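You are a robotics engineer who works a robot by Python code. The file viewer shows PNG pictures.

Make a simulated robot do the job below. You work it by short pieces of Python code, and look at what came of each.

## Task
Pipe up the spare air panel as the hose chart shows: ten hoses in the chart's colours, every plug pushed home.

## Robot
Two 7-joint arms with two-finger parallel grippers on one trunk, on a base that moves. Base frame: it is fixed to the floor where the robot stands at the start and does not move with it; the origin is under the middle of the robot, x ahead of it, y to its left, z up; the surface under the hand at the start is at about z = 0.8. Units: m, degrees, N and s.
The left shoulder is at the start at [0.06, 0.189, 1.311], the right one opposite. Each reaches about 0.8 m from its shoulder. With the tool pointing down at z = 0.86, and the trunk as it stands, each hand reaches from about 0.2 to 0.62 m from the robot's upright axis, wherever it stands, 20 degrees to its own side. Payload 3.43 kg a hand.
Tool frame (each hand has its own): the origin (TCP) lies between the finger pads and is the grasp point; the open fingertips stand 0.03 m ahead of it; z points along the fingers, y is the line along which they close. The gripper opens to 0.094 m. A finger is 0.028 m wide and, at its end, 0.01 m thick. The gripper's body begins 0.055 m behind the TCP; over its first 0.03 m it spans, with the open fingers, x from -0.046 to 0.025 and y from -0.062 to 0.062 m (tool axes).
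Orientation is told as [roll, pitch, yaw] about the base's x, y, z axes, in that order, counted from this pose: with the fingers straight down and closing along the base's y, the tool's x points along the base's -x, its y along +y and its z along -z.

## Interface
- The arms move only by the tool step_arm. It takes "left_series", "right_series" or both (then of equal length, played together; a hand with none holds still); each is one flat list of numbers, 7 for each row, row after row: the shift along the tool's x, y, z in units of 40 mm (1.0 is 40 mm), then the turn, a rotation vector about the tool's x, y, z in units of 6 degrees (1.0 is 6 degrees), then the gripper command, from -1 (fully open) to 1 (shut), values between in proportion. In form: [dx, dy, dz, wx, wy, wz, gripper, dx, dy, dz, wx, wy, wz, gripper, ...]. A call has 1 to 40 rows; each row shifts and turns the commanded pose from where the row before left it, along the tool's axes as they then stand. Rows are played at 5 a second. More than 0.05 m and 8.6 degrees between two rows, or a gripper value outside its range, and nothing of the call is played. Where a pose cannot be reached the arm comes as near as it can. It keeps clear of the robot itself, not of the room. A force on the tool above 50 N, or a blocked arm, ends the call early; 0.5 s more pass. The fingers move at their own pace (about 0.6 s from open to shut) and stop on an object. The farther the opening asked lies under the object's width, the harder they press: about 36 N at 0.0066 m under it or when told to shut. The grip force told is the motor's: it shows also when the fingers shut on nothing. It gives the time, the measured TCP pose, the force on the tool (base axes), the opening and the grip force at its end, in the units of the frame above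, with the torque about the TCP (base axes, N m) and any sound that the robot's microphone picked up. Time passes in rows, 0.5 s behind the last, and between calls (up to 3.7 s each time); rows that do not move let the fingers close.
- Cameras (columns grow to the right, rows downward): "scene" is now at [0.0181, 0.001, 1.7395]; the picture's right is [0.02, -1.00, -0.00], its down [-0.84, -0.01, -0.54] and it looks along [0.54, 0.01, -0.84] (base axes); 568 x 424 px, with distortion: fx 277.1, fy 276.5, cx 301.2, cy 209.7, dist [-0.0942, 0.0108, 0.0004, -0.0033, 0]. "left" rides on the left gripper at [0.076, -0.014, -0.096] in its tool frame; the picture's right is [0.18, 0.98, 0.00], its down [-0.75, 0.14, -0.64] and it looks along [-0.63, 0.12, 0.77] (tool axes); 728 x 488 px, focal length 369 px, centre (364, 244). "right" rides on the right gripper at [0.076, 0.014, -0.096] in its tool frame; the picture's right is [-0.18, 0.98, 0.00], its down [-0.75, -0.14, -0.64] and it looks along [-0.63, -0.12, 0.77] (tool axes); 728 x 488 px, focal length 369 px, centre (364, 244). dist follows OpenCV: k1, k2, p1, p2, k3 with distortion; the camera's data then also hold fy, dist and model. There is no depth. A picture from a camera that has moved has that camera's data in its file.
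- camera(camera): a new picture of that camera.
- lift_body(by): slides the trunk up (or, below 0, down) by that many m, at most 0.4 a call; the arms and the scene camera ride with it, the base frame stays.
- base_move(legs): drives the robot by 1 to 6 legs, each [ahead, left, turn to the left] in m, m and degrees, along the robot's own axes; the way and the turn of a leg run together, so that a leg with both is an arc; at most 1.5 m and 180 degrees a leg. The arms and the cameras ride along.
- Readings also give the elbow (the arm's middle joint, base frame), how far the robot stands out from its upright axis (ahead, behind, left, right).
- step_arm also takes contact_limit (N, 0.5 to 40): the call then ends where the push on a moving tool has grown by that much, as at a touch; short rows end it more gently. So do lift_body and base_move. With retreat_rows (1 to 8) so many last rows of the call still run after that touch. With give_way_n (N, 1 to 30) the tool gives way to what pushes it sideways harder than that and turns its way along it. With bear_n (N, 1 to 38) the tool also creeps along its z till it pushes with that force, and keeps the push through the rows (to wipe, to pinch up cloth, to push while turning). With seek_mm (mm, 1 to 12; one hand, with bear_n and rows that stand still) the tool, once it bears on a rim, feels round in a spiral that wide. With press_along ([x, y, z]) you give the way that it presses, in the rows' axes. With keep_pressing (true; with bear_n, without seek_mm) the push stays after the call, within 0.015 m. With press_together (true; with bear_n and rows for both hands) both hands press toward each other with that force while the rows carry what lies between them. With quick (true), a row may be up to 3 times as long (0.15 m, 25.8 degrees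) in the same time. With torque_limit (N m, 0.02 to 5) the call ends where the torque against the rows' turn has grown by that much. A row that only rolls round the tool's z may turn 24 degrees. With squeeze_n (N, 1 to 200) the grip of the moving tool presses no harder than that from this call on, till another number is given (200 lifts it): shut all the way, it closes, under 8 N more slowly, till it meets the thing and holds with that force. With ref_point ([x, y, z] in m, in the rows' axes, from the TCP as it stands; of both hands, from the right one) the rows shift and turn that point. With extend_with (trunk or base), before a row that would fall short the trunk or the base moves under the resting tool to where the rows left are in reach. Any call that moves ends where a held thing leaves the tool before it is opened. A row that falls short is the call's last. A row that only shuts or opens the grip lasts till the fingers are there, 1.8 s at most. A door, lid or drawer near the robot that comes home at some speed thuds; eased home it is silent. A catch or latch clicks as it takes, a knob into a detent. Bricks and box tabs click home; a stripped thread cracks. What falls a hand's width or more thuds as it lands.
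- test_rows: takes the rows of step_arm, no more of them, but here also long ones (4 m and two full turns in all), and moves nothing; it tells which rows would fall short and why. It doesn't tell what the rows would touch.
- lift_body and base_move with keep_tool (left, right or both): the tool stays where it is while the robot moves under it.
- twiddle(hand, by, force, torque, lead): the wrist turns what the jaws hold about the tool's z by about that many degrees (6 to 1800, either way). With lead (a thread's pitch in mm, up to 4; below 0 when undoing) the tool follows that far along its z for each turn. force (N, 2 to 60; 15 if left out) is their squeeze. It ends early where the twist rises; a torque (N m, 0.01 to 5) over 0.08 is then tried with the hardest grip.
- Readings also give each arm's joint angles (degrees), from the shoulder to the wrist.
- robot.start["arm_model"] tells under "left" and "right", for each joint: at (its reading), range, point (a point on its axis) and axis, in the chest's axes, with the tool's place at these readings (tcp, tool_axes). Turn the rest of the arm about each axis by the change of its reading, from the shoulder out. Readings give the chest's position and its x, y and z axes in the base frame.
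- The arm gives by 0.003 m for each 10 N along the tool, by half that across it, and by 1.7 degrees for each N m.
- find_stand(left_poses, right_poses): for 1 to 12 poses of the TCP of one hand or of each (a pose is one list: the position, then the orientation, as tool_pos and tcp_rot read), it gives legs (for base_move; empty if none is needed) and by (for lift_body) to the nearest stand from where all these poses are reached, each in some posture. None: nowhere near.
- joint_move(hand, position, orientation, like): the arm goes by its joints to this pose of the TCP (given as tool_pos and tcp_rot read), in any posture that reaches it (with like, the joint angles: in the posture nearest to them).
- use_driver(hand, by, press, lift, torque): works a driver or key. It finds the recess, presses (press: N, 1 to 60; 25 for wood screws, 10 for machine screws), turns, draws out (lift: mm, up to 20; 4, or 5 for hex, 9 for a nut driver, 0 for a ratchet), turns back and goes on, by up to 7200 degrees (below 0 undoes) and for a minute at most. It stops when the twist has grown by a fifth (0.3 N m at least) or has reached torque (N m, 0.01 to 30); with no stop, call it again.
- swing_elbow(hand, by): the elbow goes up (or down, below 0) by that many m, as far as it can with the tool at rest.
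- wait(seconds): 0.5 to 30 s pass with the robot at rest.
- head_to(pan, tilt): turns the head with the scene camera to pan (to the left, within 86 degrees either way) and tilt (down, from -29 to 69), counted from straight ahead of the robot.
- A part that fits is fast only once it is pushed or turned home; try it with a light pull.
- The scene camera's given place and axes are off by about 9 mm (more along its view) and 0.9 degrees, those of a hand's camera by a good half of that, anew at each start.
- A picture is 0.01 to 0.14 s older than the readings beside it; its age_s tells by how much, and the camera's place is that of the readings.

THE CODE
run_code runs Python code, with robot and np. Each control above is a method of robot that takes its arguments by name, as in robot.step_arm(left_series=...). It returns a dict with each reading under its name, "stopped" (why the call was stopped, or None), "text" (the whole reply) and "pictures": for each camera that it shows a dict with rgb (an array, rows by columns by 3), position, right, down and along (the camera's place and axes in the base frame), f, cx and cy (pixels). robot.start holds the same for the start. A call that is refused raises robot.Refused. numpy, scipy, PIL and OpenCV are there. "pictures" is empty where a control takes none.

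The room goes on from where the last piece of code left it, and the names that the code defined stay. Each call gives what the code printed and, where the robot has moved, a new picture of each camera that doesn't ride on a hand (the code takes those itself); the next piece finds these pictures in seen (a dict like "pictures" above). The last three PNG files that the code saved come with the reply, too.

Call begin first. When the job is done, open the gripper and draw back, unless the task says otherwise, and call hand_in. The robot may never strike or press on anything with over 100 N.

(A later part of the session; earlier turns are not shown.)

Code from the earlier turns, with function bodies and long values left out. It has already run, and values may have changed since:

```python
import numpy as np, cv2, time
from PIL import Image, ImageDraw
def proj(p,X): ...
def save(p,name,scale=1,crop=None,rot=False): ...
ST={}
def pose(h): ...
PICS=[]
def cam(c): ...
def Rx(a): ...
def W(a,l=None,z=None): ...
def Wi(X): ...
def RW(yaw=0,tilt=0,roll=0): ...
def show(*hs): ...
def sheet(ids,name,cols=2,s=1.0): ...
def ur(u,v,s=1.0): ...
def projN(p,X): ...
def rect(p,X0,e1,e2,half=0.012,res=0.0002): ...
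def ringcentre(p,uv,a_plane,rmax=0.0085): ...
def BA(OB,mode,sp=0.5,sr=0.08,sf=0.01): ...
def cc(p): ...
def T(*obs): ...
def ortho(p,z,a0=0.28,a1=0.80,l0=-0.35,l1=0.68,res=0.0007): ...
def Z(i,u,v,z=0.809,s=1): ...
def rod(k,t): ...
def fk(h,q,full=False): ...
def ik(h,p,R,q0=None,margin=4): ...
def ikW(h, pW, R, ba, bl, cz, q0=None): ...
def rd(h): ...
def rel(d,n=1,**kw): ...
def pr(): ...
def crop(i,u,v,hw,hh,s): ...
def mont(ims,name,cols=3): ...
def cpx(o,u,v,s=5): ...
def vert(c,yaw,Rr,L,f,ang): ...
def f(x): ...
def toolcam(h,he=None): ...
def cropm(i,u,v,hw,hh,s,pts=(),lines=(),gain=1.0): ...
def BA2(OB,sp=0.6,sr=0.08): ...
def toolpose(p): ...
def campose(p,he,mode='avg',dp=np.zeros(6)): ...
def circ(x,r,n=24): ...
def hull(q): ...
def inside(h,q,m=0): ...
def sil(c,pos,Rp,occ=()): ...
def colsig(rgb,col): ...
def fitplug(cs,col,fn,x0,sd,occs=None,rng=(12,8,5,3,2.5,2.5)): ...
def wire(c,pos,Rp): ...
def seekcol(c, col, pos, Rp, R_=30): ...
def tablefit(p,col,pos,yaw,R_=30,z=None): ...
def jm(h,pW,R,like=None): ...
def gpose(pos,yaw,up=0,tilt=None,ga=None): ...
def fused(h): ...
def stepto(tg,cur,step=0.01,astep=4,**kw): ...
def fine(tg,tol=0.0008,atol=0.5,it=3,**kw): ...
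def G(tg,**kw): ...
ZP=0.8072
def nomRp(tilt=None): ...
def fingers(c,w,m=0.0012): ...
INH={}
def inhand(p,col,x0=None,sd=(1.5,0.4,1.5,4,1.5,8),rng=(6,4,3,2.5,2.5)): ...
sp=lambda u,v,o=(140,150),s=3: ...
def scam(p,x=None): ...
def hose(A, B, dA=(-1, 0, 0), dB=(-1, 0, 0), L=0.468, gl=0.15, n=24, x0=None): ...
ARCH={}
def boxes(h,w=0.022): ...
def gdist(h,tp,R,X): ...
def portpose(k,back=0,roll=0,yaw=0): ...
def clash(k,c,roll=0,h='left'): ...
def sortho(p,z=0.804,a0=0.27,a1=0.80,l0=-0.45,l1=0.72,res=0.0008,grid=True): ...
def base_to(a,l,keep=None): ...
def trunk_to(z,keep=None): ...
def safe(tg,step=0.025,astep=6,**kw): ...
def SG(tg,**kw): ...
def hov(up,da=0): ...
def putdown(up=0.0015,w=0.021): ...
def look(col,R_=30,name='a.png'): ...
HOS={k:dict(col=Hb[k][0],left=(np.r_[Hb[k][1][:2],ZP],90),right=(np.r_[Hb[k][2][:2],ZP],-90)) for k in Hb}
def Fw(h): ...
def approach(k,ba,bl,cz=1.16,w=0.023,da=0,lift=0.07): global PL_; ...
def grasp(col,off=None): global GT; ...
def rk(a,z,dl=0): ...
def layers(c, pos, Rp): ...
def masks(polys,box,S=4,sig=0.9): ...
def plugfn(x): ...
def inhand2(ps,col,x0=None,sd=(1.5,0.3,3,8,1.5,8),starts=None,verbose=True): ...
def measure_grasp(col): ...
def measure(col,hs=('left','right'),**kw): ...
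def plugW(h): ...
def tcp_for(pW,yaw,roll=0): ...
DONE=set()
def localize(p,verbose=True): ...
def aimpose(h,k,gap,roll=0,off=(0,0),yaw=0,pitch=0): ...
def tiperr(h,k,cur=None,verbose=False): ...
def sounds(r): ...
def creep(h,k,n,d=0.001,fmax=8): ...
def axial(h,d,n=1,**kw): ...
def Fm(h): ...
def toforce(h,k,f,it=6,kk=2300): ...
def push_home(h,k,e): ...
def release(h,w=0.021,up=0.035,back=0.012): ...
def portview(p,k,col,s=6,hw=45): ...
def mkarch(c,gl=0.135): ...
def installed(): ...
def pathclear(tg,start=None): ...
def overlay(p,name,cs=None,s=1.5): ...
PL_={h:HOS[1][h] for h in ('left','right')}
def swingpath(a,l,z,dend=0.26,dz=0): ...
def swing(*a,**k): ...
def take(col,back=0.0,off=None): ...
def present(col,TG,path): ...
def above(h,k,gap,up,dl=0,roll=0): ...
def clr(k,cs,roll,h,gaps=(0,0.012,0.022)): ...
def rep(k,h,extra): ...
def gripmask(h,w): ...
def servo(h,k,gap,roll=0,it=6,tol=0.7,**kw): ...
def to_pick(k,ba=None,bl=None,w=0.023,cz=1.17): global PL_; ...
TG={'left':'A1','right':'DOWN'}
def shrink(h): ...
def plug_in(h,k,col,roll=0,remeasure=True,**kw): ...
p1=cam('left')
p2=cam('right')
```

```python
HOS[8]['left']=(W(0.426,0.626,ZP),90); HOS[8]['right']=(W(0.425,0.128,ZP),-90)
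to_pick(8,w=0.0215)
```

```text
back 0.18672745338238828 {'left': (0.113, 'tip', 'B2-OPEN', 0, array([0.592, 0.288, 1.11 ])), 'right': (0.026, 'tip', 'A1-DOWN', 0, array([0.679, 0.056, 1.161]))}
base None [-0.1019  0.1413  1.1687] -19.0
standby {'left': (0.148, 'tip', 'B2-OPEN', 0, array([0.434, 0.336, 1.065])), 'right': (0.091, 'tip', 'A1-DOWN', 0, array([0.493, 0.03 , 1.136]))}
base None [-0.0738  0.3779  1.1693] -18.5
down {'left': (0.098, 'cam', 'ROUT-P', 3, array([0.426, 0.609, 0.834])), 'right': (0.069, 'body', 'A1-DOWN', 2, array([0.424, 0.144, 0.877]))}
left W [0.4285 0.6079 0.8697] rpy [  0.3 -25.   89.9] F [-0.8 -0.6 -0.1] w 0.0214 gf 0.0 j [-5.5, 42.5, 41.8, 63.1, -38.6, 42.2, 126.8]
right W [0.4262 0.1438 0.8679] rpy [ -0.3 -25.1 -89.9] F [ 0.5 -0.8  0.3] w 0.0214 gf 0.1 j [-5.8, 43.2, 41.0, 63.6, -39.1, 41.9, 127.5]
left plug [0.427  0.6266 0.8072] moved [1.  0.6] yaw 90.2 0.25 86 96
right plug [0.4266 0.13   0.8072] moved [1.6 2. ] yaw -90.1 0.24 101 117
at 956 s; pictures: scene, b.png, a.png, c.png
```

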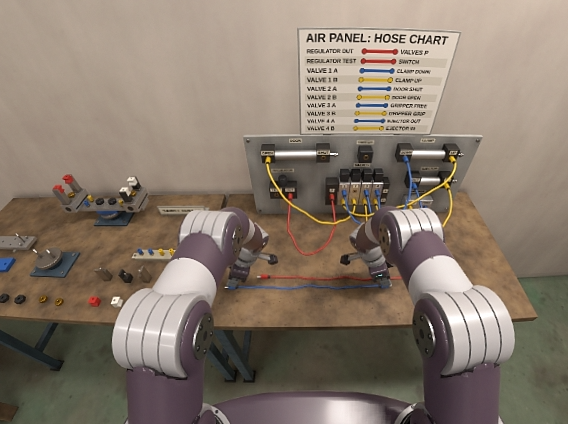

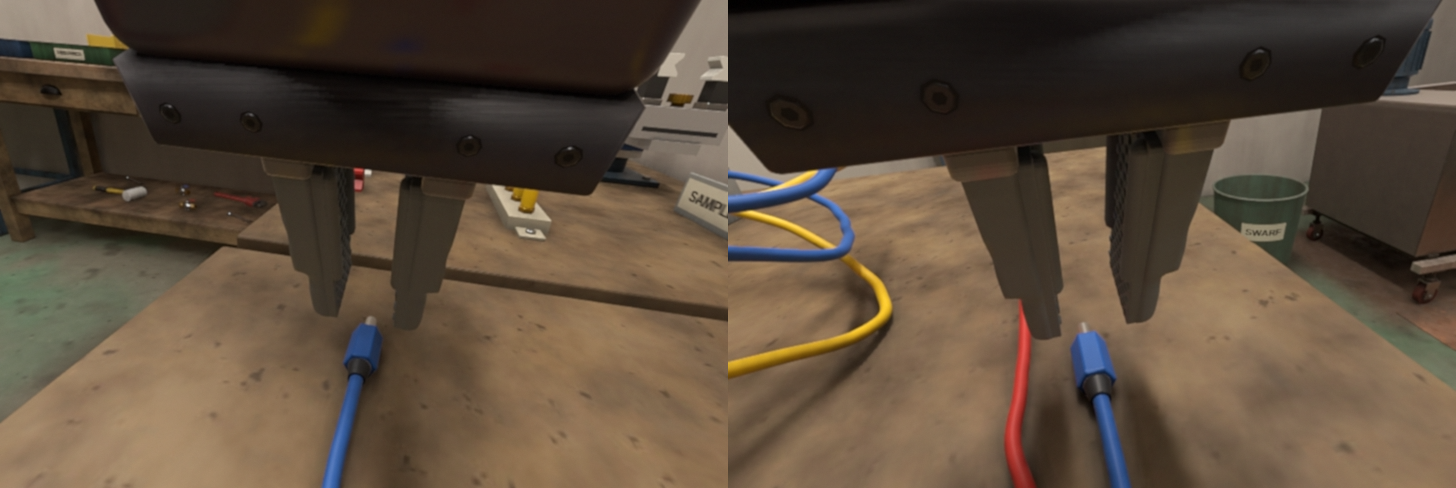

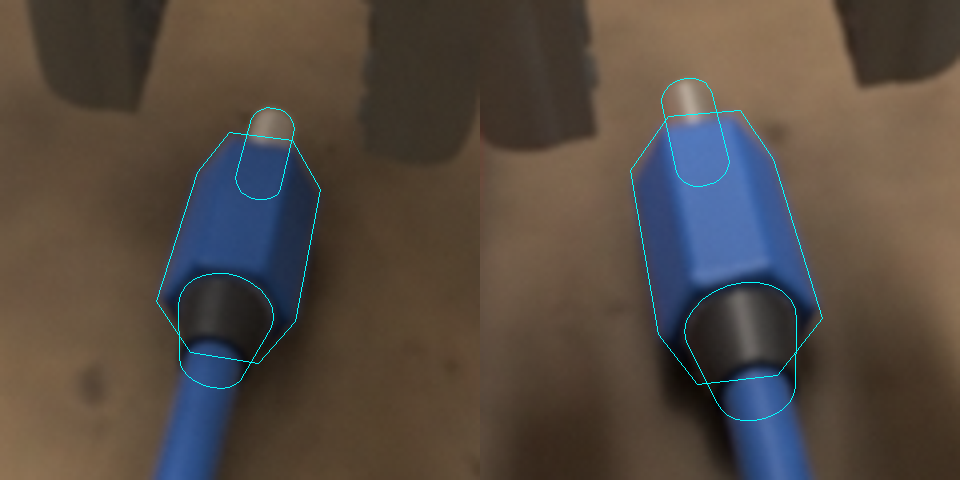

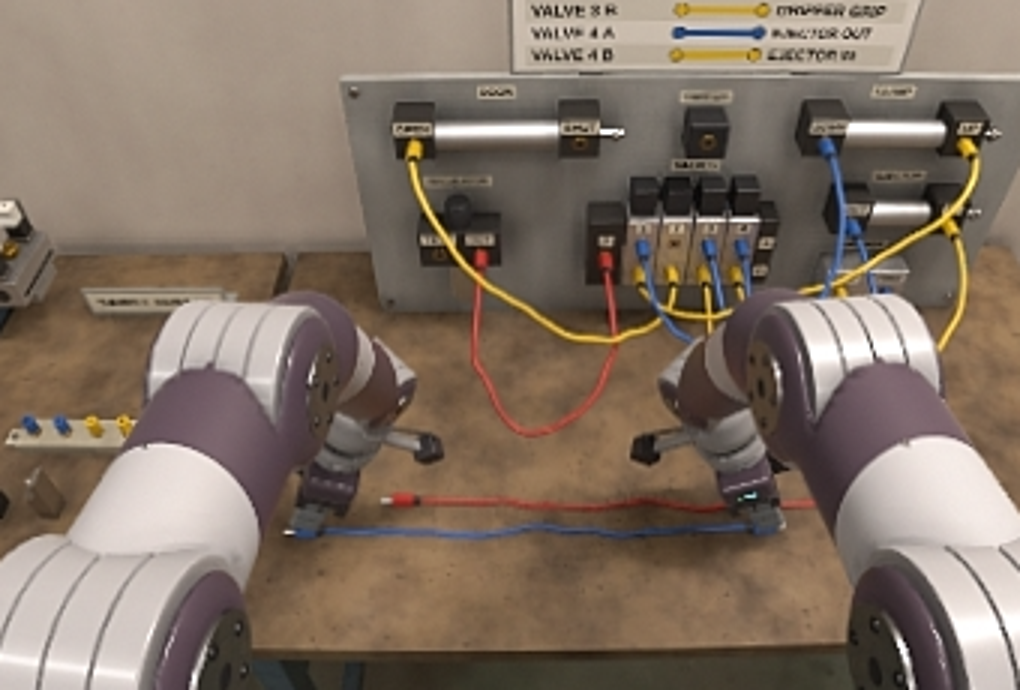

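```python
take('blue',off={'right':-0.001})
swing(0.44,0.36,1.12,0.22,dz=0.07)
base_to(-0.04,0.28); base_to(0.07,0.28); trunk_to(1.16,keep='both'); show()
TG={'left':'SHUT','right':'A2'}
present('blue',TG,{'left':[(0.07,0.04,0.08),(0.04,0.02,0.075),(0.03,0.0,0.075)],'right':[(0.05,0.11),(0.022,0.04),(0.018,0)]})
```

```text
{'left': (array([ 0.4, -0.4,  0.7]), array([ 0.1,  0.2, -0.2])), 'right': (array([-0.3, -0.9,  0. ]), array([ 0.1, -0.3, -0. ]))}
{'left': (array([ 0.5, -1.9,  0. ]), array([ 0.2, -0. , -0.3])), 'right': (array([-0. ,  0.2, -0.6]), array([-0.4,  0.1, -0. ]))}
left touch [0.4278 0.6112 0.8331] [-1.1  0.6  5.6]
right touch [0.423  0.145  0.8334] [-0.2  0.7  3.1]
left w 0.0146 by grasp [ 15.4   0.9 -25.9]
right w 0.0147 by grasp [ 15.9   3.8 -26. ]
left 941 w 0.0146 f,l,u,pitch,yaw,roll [ 15.1   0.1 -26.3  -1.4   0.1   1.1] tip [ 39.1   0.2 -26.9] cost 0.268 sd [0.1 0.  0.  0.1 0.1 0.5]
right 942 w 0.0147 f,l,u,pitch,yaw,roll [ 15.4   0.2 -26.4   0.4  -0.4   0.3] tip [ 39.4  -0.  -26.2] cost 0.390 sd [0.1 0.  0.  0.1 0.1 0.3]
{'left': np.float64(15.279523017139548), 'right': np.float64(15.661063450491177)}
left W [0.4259 0.6084 0.9341] rpy [  0.1 -24.9  90.4] F [ 0.4 -0.3 -1. ] w 0.0146 gf 36.1 j [-5.6, 33.0, 40.7, 68.4, -35.3, 46.5, 122.8]
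right W [0.4236 0.1494 0.9373] rpy [  0.1 -24.6 -90. ] F [ 1.1 -0.5  0.2] w 0.0147 gf 35.8 j [-6.1, 32.8, 39.6, 69.7, -34.9, 46.2, 122.4]
swing clear {'left': (0.144, 'cam', 'ROUT-P', 0, array([0.425, 0.607, 0.94 ])), 'right': (0.076, 'body', 'A1-DOWN', 0, array([0.424, 0.15 , 0.944]))}
base None [-0.0409  0.2802  1.1693] -18.6
base None [0.0737 0.2803 1.1679] -18.8
left W [0.5744 0.3676 1.1817] rpy [  0.1 -25.1  -0.7] F [-0.2 -0.6  0.2] w 0.0146 gf 35.6 j [-15.4, 3.2, 21.9, 91.0, -10.2, 40.0, 21.8]
right W [0.5725 0.1518 1.1107] rpy [ -0.1 -25.3  -0.6] F [-0.6  0.3  0.7] w 0.0147 gf 36.1 j [-10.5, 6.9, 23.9, 99.5, -10.7, 25.2, 19.3]
left 943 w 0.0146 f,l,u,pitch,yaw,roll [ 15.3   0.1 -26.2  -1.9   0.2   0.5] tip [ 39.3   0.1 -27. ] cost 0.263 sd [0.1 0.  0.1 0.1 0.1 0.5]
right 944 w 0.0147 f,l,u,pitch,yaw,roll [ 15.6  -0.  -26.1  -0.9  -0.3   4.5] tip [ 39.6  -0.1 -26.4] cost 0.249 sd [0.1 0.  0.1 0.1 0.1 0.4]
{'left': (0.063, 'tip', 'B2-OPEN', 2, array([0.657, 0.401, 1.125])), 'right': (0.013, 'tip', 'A1-DOWN', 2, array([0.669, 0.206, 0.98 ]))}
left W [0.6585 0.4019 1.1242] rpy [  0.1 -26.7  -0.2] F [-0.1 -0.3  0.1] w 0.0146 gf 36.0 j [-8.4, 19.4, 22.1, 78.8, -7.2, 33.5, 13.8]
right W [0.6704 0.2055 0.9792] rpy [ -0.2 -25.8   0.4] F [-0.   0.4  0.2] w 0.0147 gf 35.8 j [-15.0, 36.8, 25.6, 74.6, -19.8, 18.8, 31.5]
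at 985 s; pictures: scene, a.png, b.png, c.png
```

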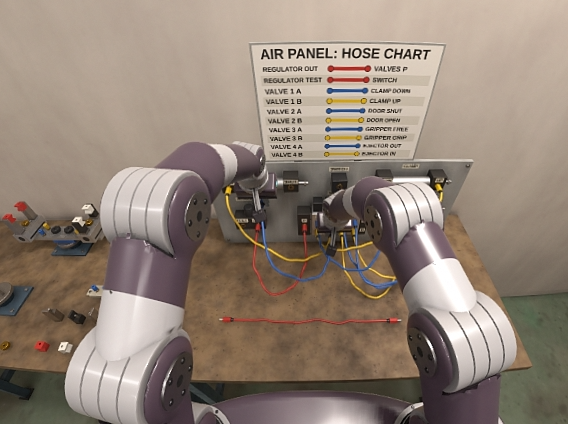

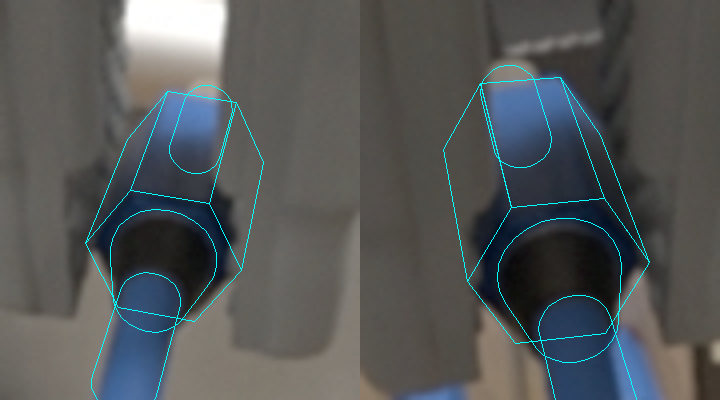

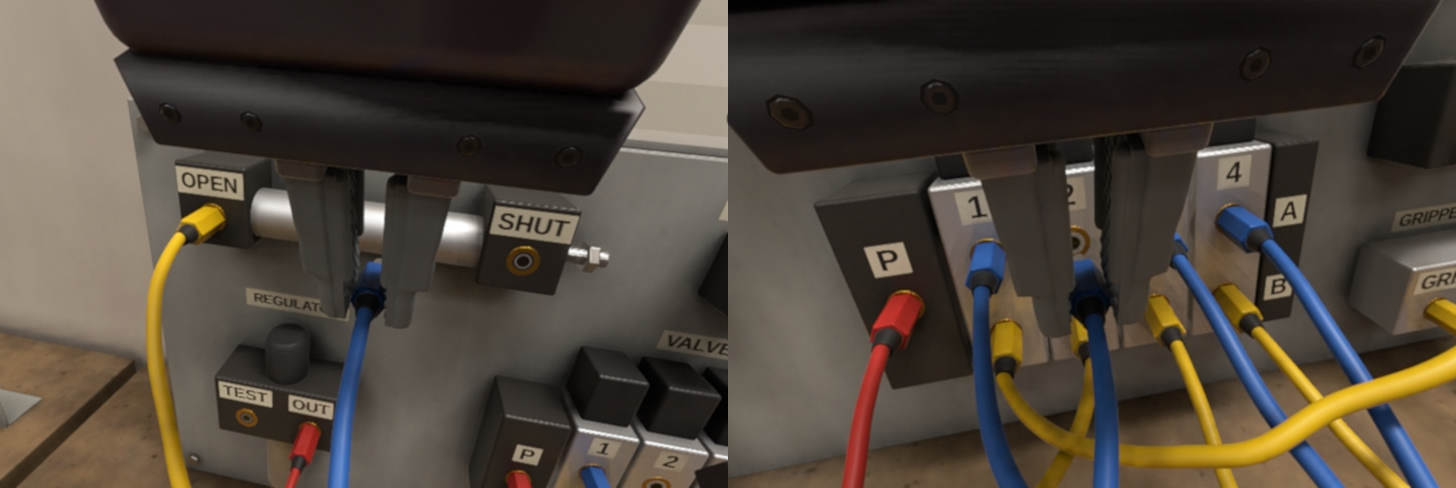

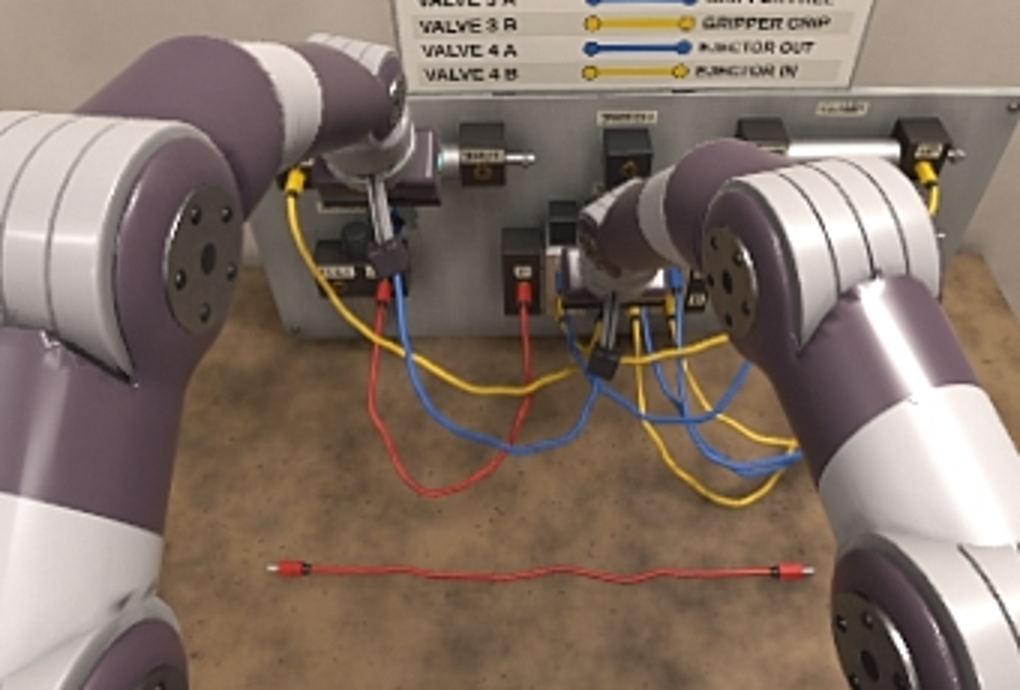

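```python
localize(cam('left'))
plug_in('right','A2','blue'); release('right',up=0.05,back=0.012); p1=cam('right')
tg={'right':[(W(0.66,0.19,1.12),RW(0,24)),(W(0.63,0.12,1.19),RW(0,24))]}; print(pathclear(tg)); safe(tg,step=0.015)
safe({'left':[above('left','SHUT',0.02,0)]},step=0.01,contact_limit=4)
plug_in('left','SHUT','blue'); release('left'); p2=cam('left')
sheet([p1['id'],p2['id']],'b.png')
```

```text
left ports ['SHUT', 'TEST'] corr [ 0.  -1.   0.1] res [-0.1  0.  -0.1 -0.1]
right 949 w 0.0147 f,l,u,pitch,yaw,roll [ 15.8   0.  -26.    0.6  -0.1   3.5] tip [ 39.8  -0.  -25.7] cost 0.489 sd [0.1 0.  0.1 0.1 0.1 0.3]
  right A2 tip [-17.5   0.2  -1.2] ang [0.3 1. ] F [-0.   0.4  0.2]
  right A2 tip [-5.1 -0.4  0.4] ang [-0.2 -0.1] F [-0.1  0.6 -0.5]
   tip [1.3 0.6 0.3] F [-1.9  1.7 -1.4] 
   tip [2.9 0.5 0. ] F [-4.6  1.9 -1.4] 0.0147 []
   tip [5.2 0.6 0.3] F [-3.9  2.  -3.2] 0.0147 []
   tip [ 5.4 -0.   0.1] F [-7.   1.9 -1. ] 0.0147 []
   tip [ 7.1  0.2 -0.2] F [-10.6   0.3  -0.6] 0.0147 []
   tip [8.7 0.4 0.9] F [-9.8  1.2  1.4] 0.0147 []
   tip [11.1  0.   0.4] F [-9.8  1.5  1.8] 0.0147 ['heard: snap']
   tip [11.3 -0.6 -0.2] F [-12.5   1.7   2.1] 0.0147 []
   tip [11.7  0.1 -0.3] F [-16.2   0.1   1.9] 0.0147 []
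   tip [12.3 -0.5 -0.4] F [-5.5  0.3 -0.7] 0.0147 []
   tip [11.6  1.   0.3] F [ 3.8 -0.8 -3.2] 0.0147 []
   tip [11.8  0.6 -0.1] F [-0.4  1.4 -2.6] 0.0147 []
A2 {'snap': True, 'depth': 11.7, 'F': -16.2, 'pull': 3.8, 'depth_pull': 11.6}
{'right': (0.052, 'tip', 'A3-FREE', 0, array([0.684, 0.204, 1.039]))}
left 965 w 0.0146 f,l,u,pitch,yaw,roll [ 15.3   0.1 -26.1  -0.7   0.2  -0.2] tip [ 39.3   0.2 -26.4] cost 0.308 sd [0.1 0.  0.1 0.1 0.1 0.4]
  left ports ['SW', 'TEST'] corr [ 0.2 -0.1  0.3] res [-0.   0.1 -0.  -0. ]
  left SHUT tip [-20.3  -0.9   0.7] ang [0.2 1.9] F [-0.5 -0.3 -0.1]
  left SHUT tip [-3.7 -1.5  0.1] ang [0.1 0. ] F [0.  0.2 0. ]
  left SHUT tip [-2.4  0.1 -0.1] ang [ 0.2 -0. ] F [ 0.3  0.5 -0.1]
   tip [ 1.2 -0.1 -0.2] F [-1.7 -1.8 -1. ] 
   tip [ 2.2 -0.  -0.2] F [-3.9 -3.6  0.3] 0.0146 []
   tip [ 4.4 -0.  -0.2] F [-3.1 -3.3  0.2] 0.0146 []
   tip [ 5.4 -0.1 -0.2] F [-6.2 -3.8 -0.2] 0.0146 []
   tip [ 6.4 -0.2 -0.2] F [-8.9 -3.3  1.2] 0.0146 []
   tip [ 7.  -0.  -0.2] F [-10.9  -4.1   0.4] 0.0146 []
   tip [ 7.6 -0.2 -0.2] F [-13.6  -3.4   0.5] 0.0146 []
   tip [11.4 -0.  -0.2] F [-9.9 -3.4  0.2] 0.0146 ['heard: snap']
   tip [11.6  0.1 -0.1] F [-12.4  -4.    0.1] 0.0146 []
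   tip [11.6 -0.2 -0.1] F [-18.6  -2.   -0.6] 0.0146 []
   tip [11.4 -0.3 -0.1] F [-4.7 -1.8 -1.2] 0.0146 []
   tip [11.2 -0.1 -0.2] F [ 1.7 -1.9 -0.4] 0.0146 []
   tip [11.2 -0.1 -0.1] F [ 5.2 -1.4 -2.2] 0.0146 []
   tip [11.6  0.1  0.1] F [ 4.7 -2.1 -0.6] 0.0146 []
   tip [11.6  0.1  0.1] F [ 2.5 -1.3  1.3] 0.0146 []
   tip [11.3 -0.3  0.3] F [-2.7 -1.2  1.7] 0.0146 []
   tip [11.3 -0.4  0.3] F [-1.  -1.8  2.4] 0.0146 []
SHUT {'snap': True, 'depth': 11.6, 'F': -18.6, 'pull': 2.5, 'depth_pull': 11.6}
at 1035 s; pictures: scene, c.png, b.png
```

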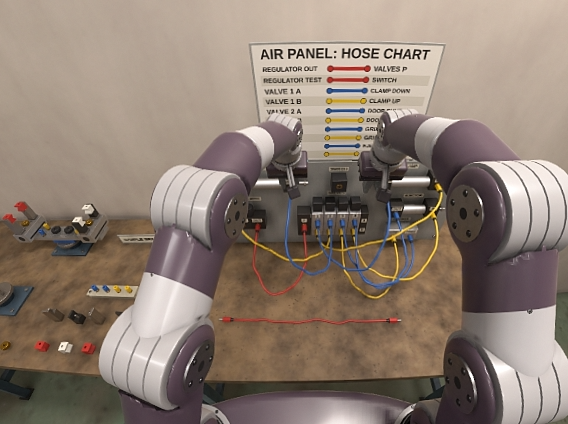

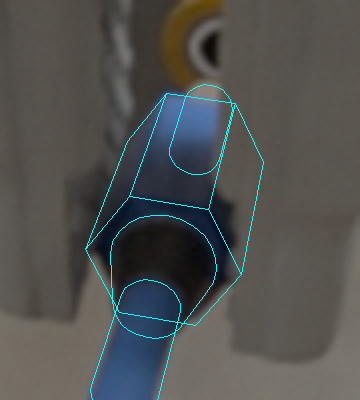

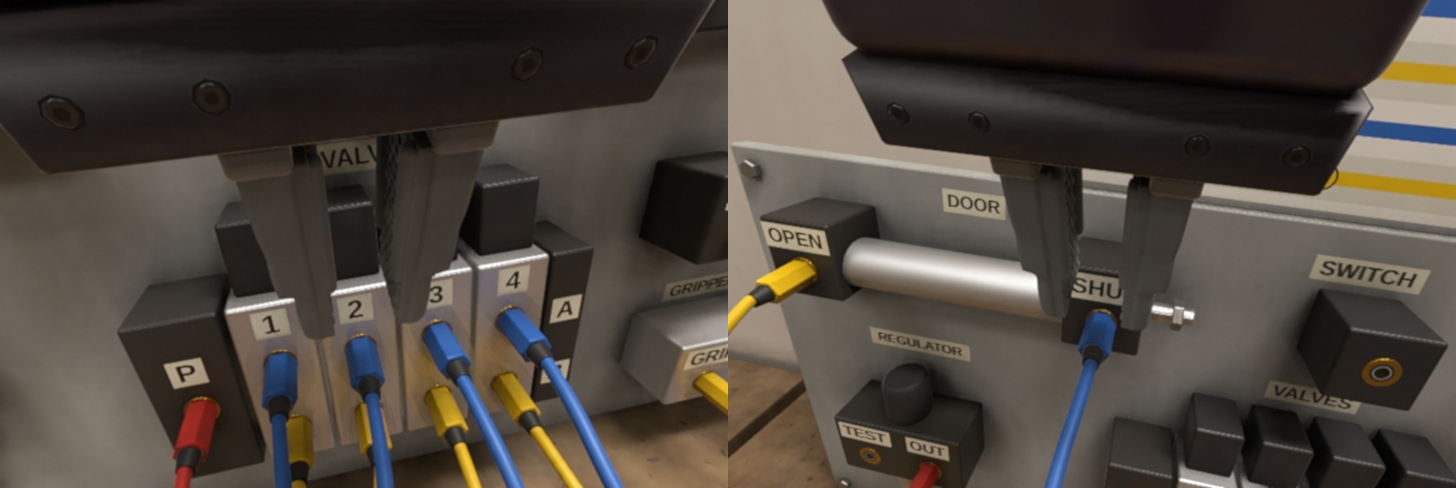

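```python
HOS[7]['left']=(W(0.465,0.523,ZP),89); HOS[7]['right']=(W(0.455,0.026,ZP),-91)
n0=len(PICS)
to_pick(7)
p=PICS[-1]; im=Image.fromarray(p['rgb']); s=4; im=im.resize((568*s,424*s),Image.BICUBIC); d=ImageDraw.Draw(im); c=scam(p)
for k in installed(): d.line([tuple((proj(c,W(x))+.5)*s) for x in ARCH[k]],fill=(0,255,255))
im.crop((180*s,130*s,470*s,300*s)).save('c.png')
```

```text
back 0.18676769817448824 {'left': (0.027, 'tip', 'A2-SHUT', 0, array([0.679, 0.326, 1.161])), 'right': (0.08, 'tip', 'A1-DOWN', 0, array([0.624, 0.119, 1.191]))}
base None [-0.1126  0.2791  1.1686] -19.0
standby {'left': (0.087, 'tip', 'A2-SHUT', 0, array([0.478, 0.367, 1.134])), 'right': (0.106, 'tip', 'A1-DOWN', 0, array([0.419, 0.072, 1.057]))}
base None [-0.0352  0.2732  1.169 ] -18.8
down {'left': (0.031, 'cam', 'ROUT-P', 3, array([0.465, 0.507, 0.834])), 'right': (0.022, 'body', 'A4-EOUT', 3, array([0.455, 0.042, 0.834]))}
left W [0.465  0.5068 0.8676] rpy [  0.1 -25.   89. ] F [ 0.4 -0.3 -0.6] w 0.0235 gf 0.0 j [-4.8, 40.5, 45.9, 61.0, -39.4, 41.8, 126.4]
right W [0.4559 0.0421 0.8695] rpy [ -0.2 -25.1 -90.4] F [ 0.3  0.1 -0.7] w 0.0238 gf 0.1 j [-6.7, 41.3, 43.4, 63.7, -39.2, 42.0, 128.8]
left plug [0.4656 0.5239 0.8072] moved [0.6 0.9] yaw 88.9 0.24 82 95
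right plug [0.4544 0.0277 0.8072] moved [-0.6  1.7] yaw -91.3 0.26 100 116
at 1045 s; pictures: scene, b.png, a.png, c.png
```

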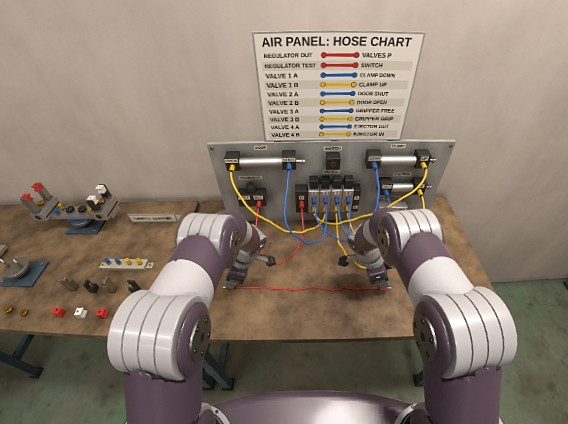

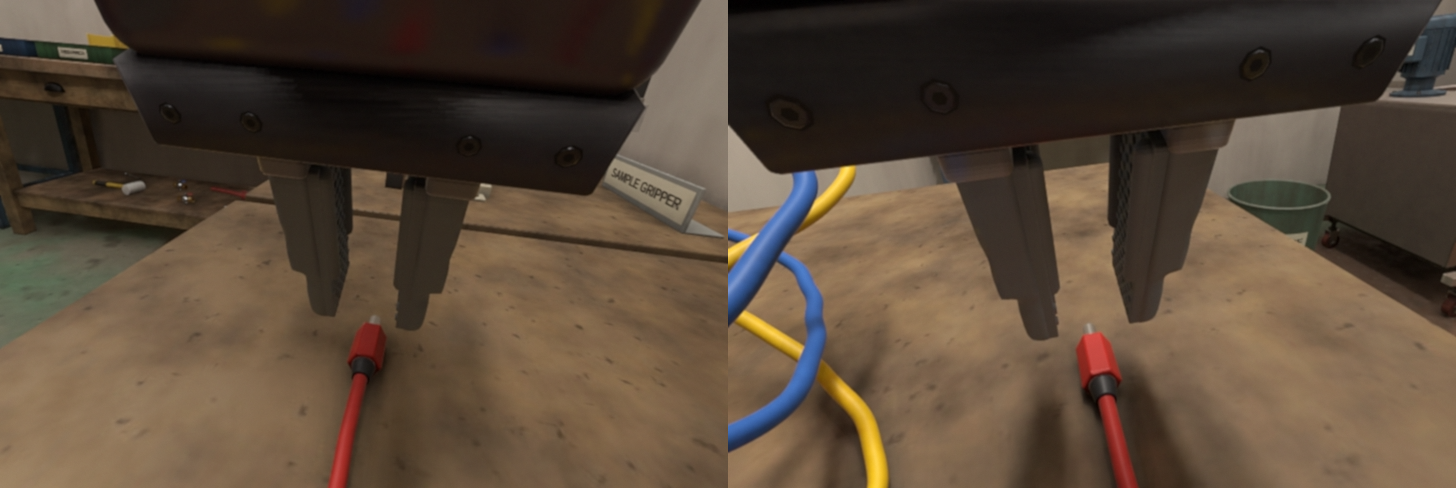

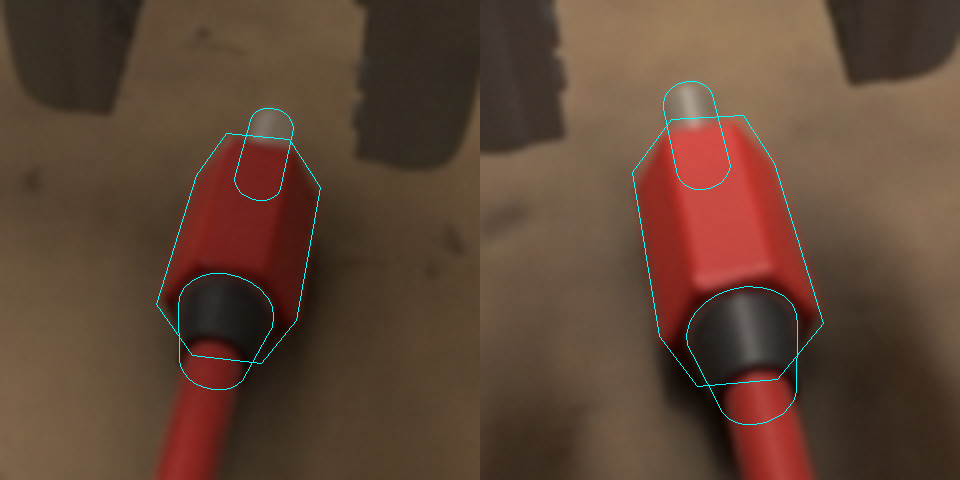

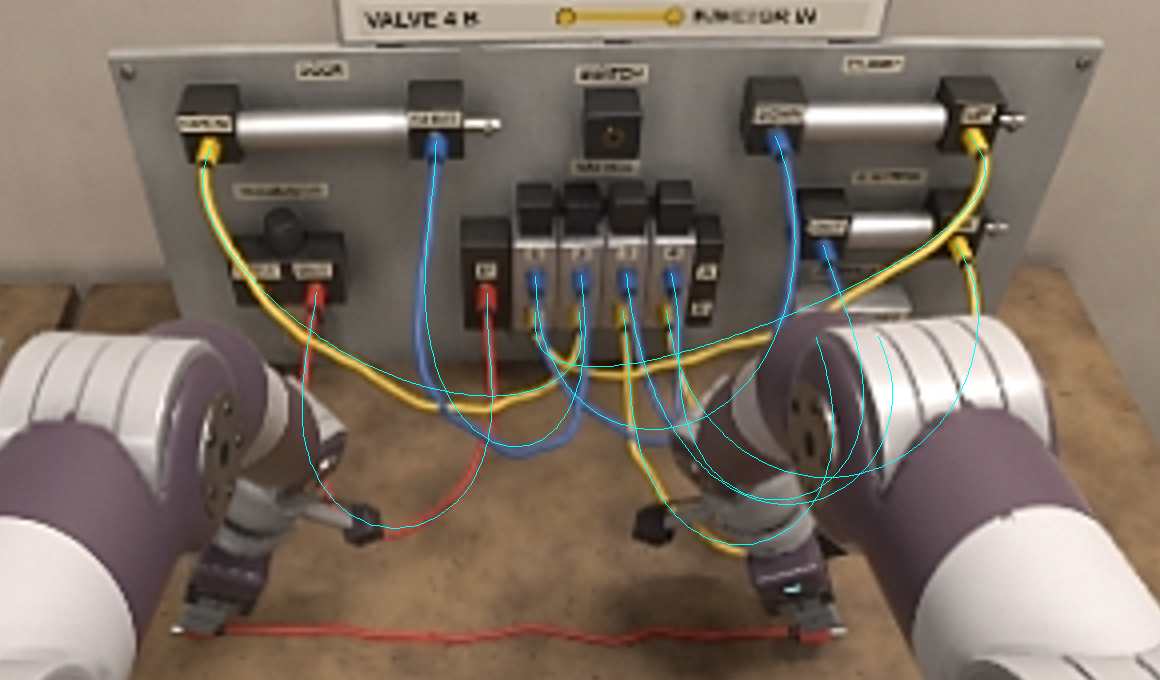

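```python
import inspect
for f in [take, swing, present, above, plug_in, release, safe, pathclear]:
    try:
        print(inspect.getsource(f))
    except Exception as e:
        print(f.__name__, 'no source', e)
print(pose('left')); print(pose('right'))
print(PL_)
print(DONE)
```

```text
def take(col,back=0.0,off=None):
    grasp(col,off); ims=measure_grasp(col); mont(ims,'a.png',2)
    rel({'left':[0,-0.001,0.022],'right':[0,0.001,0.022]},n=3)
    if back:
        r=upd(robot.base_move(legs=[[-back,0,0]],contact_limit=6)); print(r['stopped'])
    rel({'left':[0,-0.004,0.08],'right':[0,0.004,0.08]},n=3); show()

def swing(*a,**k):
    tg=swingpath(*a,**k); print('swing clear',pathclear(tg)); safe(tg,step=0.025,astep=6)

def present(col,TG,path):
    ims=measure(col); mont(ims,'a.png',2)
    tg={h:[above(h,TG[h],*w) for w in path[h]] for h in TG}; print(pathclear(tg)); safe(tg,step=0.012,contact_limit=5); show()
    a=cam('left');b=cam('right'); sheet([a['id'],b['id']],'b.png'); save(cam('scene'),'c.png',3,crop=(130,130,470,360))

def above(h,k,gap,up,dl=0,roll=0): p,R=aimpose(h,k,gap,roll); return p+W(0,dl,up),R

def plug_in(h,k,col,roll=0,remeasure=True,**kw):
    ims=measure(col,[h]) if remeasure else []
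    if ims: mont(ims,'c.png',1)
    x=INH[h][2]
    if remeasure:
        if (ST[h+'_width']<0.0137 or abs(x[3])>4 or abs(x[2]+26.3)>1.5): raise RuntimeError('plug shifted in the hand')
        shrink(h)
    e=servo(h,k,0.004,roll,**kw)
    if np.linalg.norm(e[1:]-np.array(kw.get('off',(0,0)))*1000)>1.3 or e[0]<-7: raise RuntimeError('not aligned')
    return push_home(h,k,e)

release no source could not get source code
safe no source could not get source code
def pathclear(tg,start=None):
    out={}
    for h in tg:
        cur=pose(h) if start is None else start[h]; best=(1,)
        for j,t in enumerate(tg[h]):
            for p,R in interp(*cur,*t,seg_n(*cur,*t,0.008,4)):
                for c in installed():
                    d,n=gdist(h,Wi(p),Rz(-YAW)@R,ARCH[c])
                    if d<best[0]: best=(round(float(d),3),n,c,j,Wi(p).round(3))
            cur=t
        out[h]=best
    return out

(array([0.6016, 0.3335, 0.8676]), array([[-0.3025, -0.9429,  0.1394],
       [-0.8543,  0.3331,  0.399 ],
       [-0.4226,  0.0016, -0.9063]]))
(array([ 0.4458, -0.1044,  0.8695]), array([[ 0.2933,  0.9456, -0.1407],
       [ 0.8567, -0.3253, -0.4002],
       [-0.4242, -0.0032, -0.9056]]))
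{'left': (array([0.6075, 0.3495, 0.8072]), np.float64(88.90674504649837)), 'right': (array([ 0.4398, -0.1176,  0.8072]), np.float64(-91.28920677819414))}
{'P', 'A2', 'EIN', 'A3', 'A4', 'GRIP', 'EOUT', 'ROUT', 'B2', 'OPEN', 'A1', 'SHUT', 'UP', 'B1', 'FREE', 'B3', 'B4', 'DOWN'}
at 1045 s; pictures: none, as the robot has not moved
```

```python
a=cam('left');b=cam('right'); sheet([a['id'],b['id']],'b.png'); save(cam('scene'),'c.png',2)
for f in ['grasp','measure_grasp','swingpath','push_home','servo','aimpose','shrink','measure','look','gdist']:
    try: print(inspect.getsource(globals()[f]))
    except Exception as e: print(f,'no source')
```

```text
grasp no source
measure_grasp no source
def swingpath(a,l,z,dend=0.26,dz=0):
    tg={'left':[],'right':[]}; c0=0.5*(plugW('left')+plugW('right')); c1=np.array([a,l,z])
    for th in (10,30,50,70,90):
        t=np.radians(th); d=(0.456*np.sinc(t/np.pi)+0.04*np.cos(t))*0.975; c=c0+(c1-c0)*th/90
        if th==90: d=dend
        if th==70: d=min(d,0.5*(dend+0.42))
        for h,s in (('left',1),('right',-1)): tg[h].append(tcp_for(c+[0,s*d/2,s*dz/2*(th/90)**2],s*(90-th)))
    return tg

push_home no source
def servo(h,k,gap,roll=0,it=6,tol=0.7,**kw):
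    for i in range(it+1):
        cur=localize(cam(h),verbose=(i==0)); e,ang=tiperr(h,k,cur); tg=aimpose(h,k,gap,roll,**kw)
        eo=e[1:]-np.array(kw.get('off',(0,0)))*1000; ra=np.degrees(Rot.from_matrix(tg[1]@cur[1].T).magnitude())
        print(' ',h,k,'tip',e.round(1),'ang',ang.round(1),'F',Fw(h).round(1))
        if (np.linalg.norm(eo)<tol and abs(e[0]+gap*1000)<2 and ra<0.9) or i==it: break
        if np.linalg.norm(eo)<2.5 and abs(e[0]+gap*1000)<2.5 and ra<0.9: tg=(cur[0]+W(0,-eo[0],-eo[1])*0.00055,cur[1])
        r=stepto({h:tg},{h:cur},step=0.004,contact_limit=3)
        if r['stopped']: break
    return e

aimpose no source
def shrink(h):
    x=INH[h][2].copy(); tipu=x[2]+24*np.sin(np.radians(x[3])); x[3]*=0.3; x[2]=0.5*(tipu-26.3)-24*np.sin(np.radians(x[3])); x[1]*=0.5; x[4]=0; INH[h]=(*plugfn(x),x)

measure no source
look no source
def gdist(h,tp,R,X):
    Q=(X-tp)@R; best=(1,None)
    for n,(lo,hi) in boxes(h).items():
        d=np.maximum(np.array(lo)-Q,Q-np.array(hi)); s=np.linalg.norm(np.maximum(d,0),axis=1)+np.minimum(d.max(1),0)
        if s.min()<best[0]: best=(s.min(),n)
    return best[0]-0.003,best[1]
at 1045 s; pictures: b.png, c.png
```

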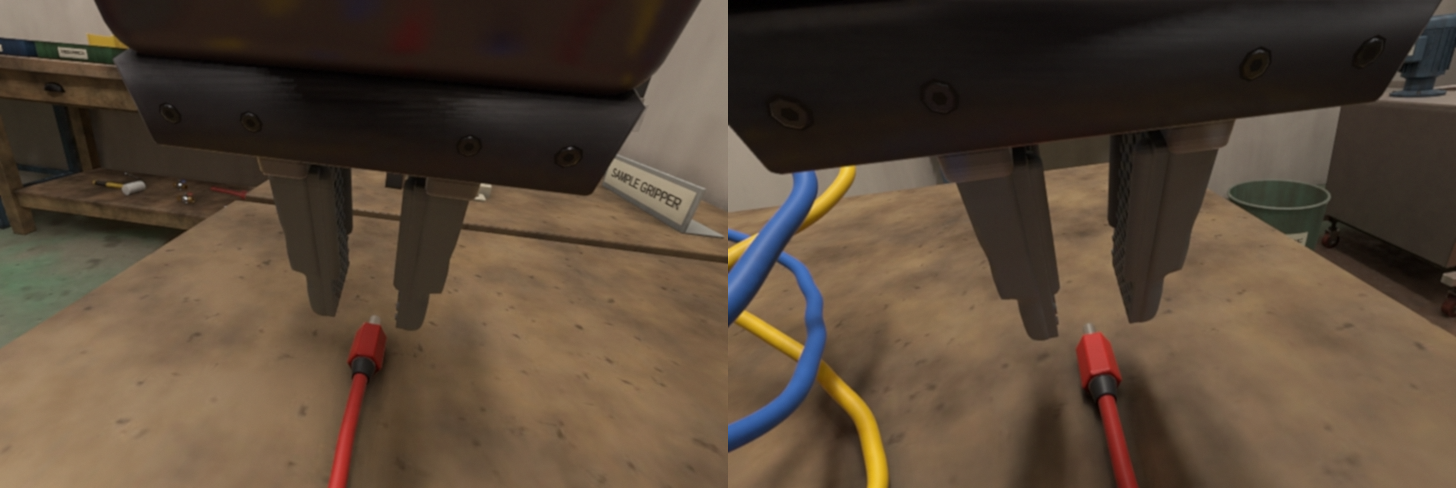

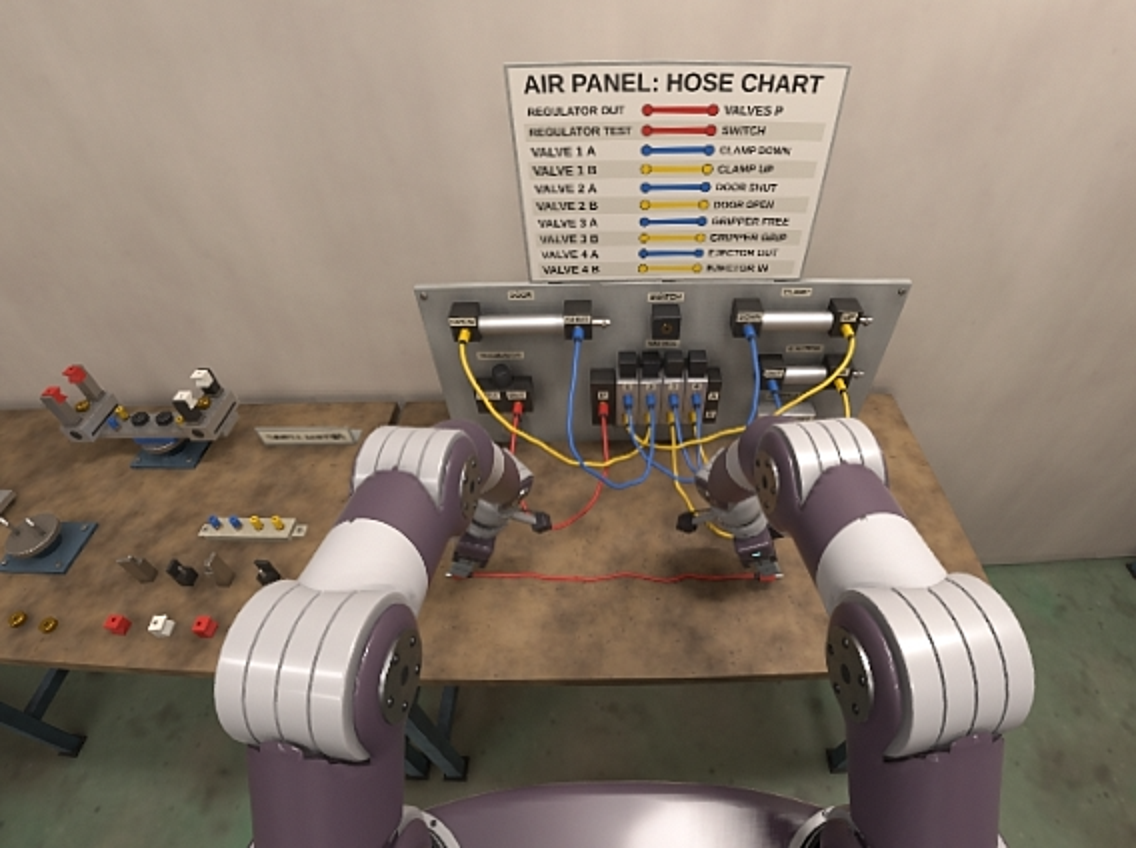

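```python
take('red',back=0.03)
save(cam('scene'),'c.png',2)
print(ST['left_width'],ST['right_width'])
```

```text
{'left': (array([-0.2,  0.3,  1.6]), array([ 0.,  0., -0.])), 'right': (array([-0.2, -0.1,  0.3]), array([-0.2,  0.2,  0.3]))}
{'left': (array([ 0.6,  0.3, -0.3]), array([ 0., -0., -0.])), 'right': (array([ 0.4, -0.5, -0.8]), array([-0.3, -0. , -0.1]))}
left touch [0.464  0.5073 0.8328] [-0.2  0.7  2.8]
right touch [0.4548 0.0438 0.8328] [-0.5  0.5  0.8]
left w 0.0145 by grasp [ 17.2  -1.  -25.3]
right w 0.0149 by grasp [ 16.3  -0.9 -26.1]
left 1019 w 0.0145 f,l,u,pitch,yaw,roll [ 17.    0.1 -26.3   0.5   0.2  -1.6] tip [ 41.    0.1 -26.1] cost 0.132 sd [0.1 0.  0.  0.2 0.1 0.7]
right 1020 w 0.0149 f,l,u,pitch,yaw,roll [ 17.1  -0.  -26.3   0.8   0.3   3.1] tip [ 41.    0.1 -26. ] cost 0.201 sd [0.1 0.  0.  0.1 0.1 0.4]
{'left': np.float64(17.10254222768907), 'right': np.float64(16.683064350466736)}
None
left W [0.4373 0.5006 0.9356] rpy [  0.1 -25.   88.4] F [-1.  -0.1 -0.4] w 0.0145 gf 36.3 j [-5.4, 30.9, 44.1, 66.4, -35.5, 46.5, 121.1]
right W [0.4258 0.0479 0.9314] rpy [ -0.2 -24.7 -91.3] F [ 0.1  0.4 -0.9] w 0.0148 gf 35.7 j [-7.2, 32.3, 41.7, 68.8, -34.8, 46.5, 124.2]
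0.0145 0.0148
at 1058 s; pictures: scene, a.png, c.png
```

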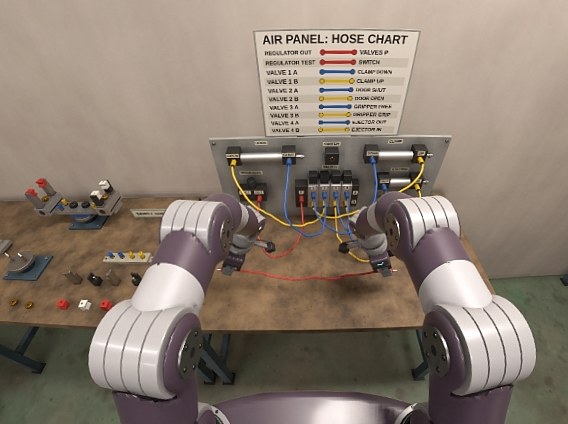

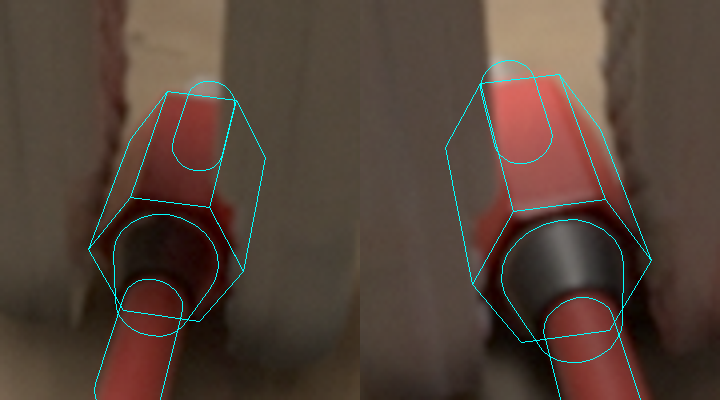

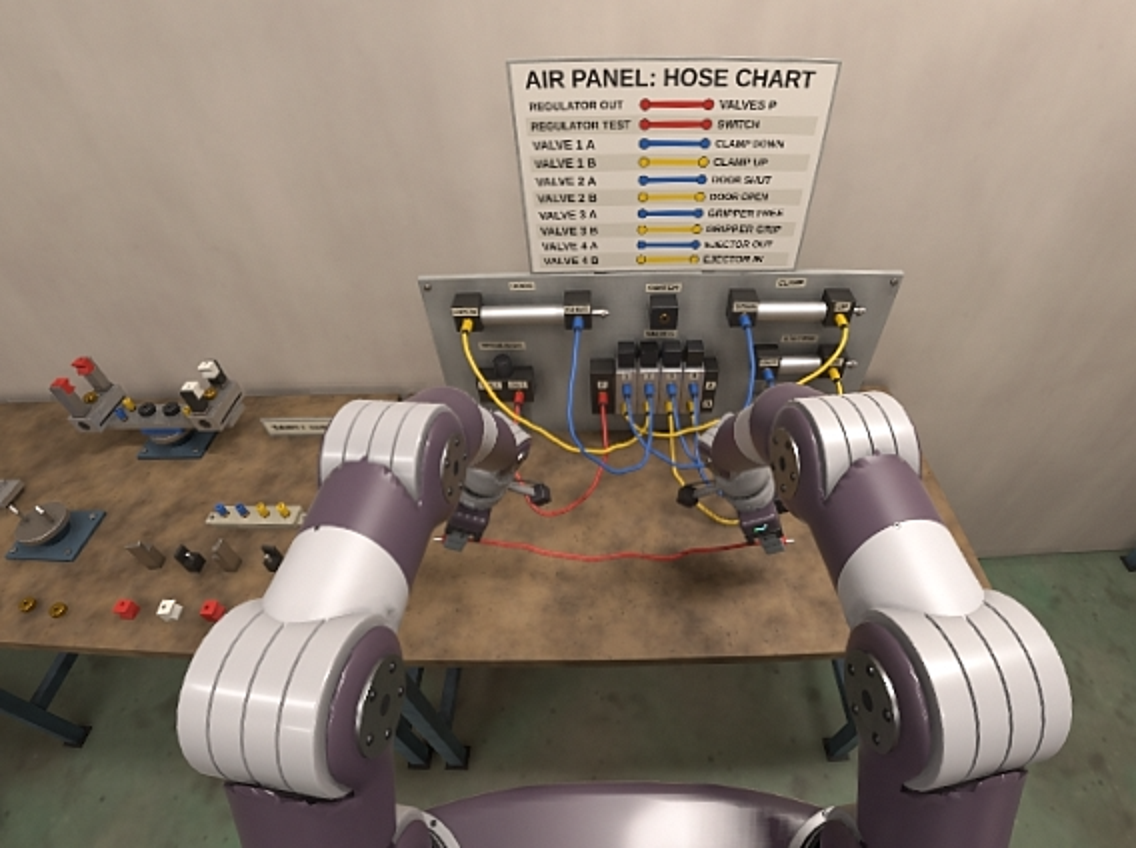

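```python
print(installed())
for c in installed():
    if any(k in c for k in ('OPEN','SHUT','ROUT')): 
        X=ARCH[c]; print(c, X.shape); print(X[::max(1,len(X)//12)].round(3))
tg=swingpath(0.40,0.30,1.10,dend=0.28,dz=-0.08); print(pathclear(tg))
for h in tg: print(h,[Wi(t[0]).round(3) for t in tg[h]])
st={h:tg[h][-1] for h in tg}
for roll in (-30,-40,-45,-55):
  for path in ([(0.22,0.05,0.02,roll),(0.14,0.0,0.01,roll),(0.06,0,0,roll),(0.02,0,0,roll),(-0.012,0,0,roll)],):
    t2={'left':[above('left','TEST',*w) for w in path]}
    print(roll,pathclear(t2,start={'left':t2['left'][0]}))
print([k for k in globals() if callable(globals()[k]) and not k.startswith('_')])
```

```text
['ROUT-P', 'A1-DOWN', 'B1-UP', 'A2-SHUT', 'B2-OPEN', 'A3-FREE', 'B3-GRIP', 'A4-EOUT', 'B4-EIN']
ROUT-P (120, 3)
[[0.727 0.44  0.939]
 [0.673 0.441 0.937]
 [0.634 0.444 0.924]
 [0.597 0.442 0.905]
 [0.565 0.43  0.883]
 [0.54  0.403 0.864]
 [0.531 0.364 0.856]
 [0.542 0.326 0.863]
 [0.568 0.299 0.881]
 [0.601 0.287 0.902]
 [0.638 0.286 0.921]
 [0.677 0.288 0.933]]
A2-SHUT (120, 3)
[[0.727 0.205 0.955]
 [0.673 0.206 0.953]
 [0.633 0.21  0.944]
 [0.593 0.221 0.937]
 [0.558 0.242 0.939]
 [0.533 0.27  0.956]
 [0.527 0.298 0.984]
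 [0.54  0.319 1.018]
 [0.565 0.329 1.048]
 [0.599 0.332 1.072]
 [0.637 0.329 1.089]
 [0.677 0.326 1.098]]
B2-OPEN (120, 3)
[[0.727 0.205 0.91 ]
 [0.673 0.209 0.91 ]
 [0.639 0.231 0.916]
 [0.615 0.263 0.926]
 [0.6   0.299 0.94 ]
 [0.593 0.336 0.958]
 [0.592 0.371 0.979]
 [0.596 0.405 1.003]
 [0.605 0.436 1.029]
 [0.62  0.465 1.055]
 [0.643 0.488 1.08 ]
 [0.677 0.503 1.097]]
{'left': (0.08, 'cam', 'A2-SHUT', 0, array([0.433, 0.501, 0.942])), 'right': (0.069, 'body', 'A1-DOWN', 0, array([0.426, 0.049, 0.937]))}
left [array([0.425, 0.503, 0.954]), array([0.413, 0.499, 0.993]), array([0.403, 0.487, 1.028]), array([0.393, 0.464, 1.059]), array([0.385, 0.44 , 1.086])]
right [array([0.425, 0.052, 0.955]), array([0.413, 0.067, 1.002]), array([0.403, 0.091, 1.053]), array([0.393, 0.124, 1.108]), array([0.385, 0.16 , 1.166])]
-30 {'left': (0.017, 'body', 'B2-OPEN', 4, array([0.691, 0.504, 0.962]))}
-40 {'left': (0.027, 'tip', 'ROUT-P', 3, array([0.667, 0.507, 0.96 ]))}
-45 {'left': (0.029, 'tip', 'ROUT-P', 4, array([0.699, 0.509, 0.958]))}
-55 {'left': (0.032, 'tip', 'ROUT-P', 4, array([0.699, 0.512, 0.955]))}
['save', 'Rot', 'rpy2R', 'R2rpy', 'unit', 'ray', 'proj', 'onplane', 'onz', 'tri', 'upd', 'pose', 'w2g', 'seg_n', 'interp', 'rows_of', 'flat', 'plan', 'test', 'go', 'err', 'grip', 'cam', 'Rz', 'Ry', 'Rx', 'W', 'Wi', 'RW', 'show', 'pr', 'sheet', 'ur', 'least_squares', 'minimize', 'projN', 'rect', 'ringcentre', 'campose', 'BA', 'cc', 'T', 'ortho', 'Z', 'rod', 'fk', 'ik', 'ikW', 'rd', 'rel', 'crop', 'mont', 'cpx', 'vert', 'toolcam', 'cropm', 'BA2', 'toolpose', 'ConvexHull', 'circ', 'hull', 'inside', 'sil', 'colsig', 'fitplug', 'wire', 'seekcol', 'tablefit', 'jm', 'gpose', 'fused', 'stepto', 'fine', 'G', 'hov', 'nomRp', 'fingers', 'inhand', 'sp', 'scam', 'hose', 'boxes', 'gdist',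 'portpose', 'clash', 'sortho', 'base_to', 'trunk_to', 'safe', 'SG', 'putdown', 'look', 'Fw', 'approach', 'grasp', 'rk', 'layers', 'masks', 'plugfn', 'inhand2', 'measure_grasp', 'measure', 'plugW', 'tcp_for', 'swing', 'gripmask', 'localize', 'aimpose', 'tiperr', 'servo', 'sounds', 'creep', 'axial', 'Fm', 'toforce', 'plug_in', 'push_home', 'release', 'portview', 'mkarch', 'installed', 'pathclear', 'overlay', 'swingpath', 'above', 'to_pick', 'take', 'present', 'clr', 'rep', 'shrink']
at 1058 s; pictures: none, as the robot has not moved
```

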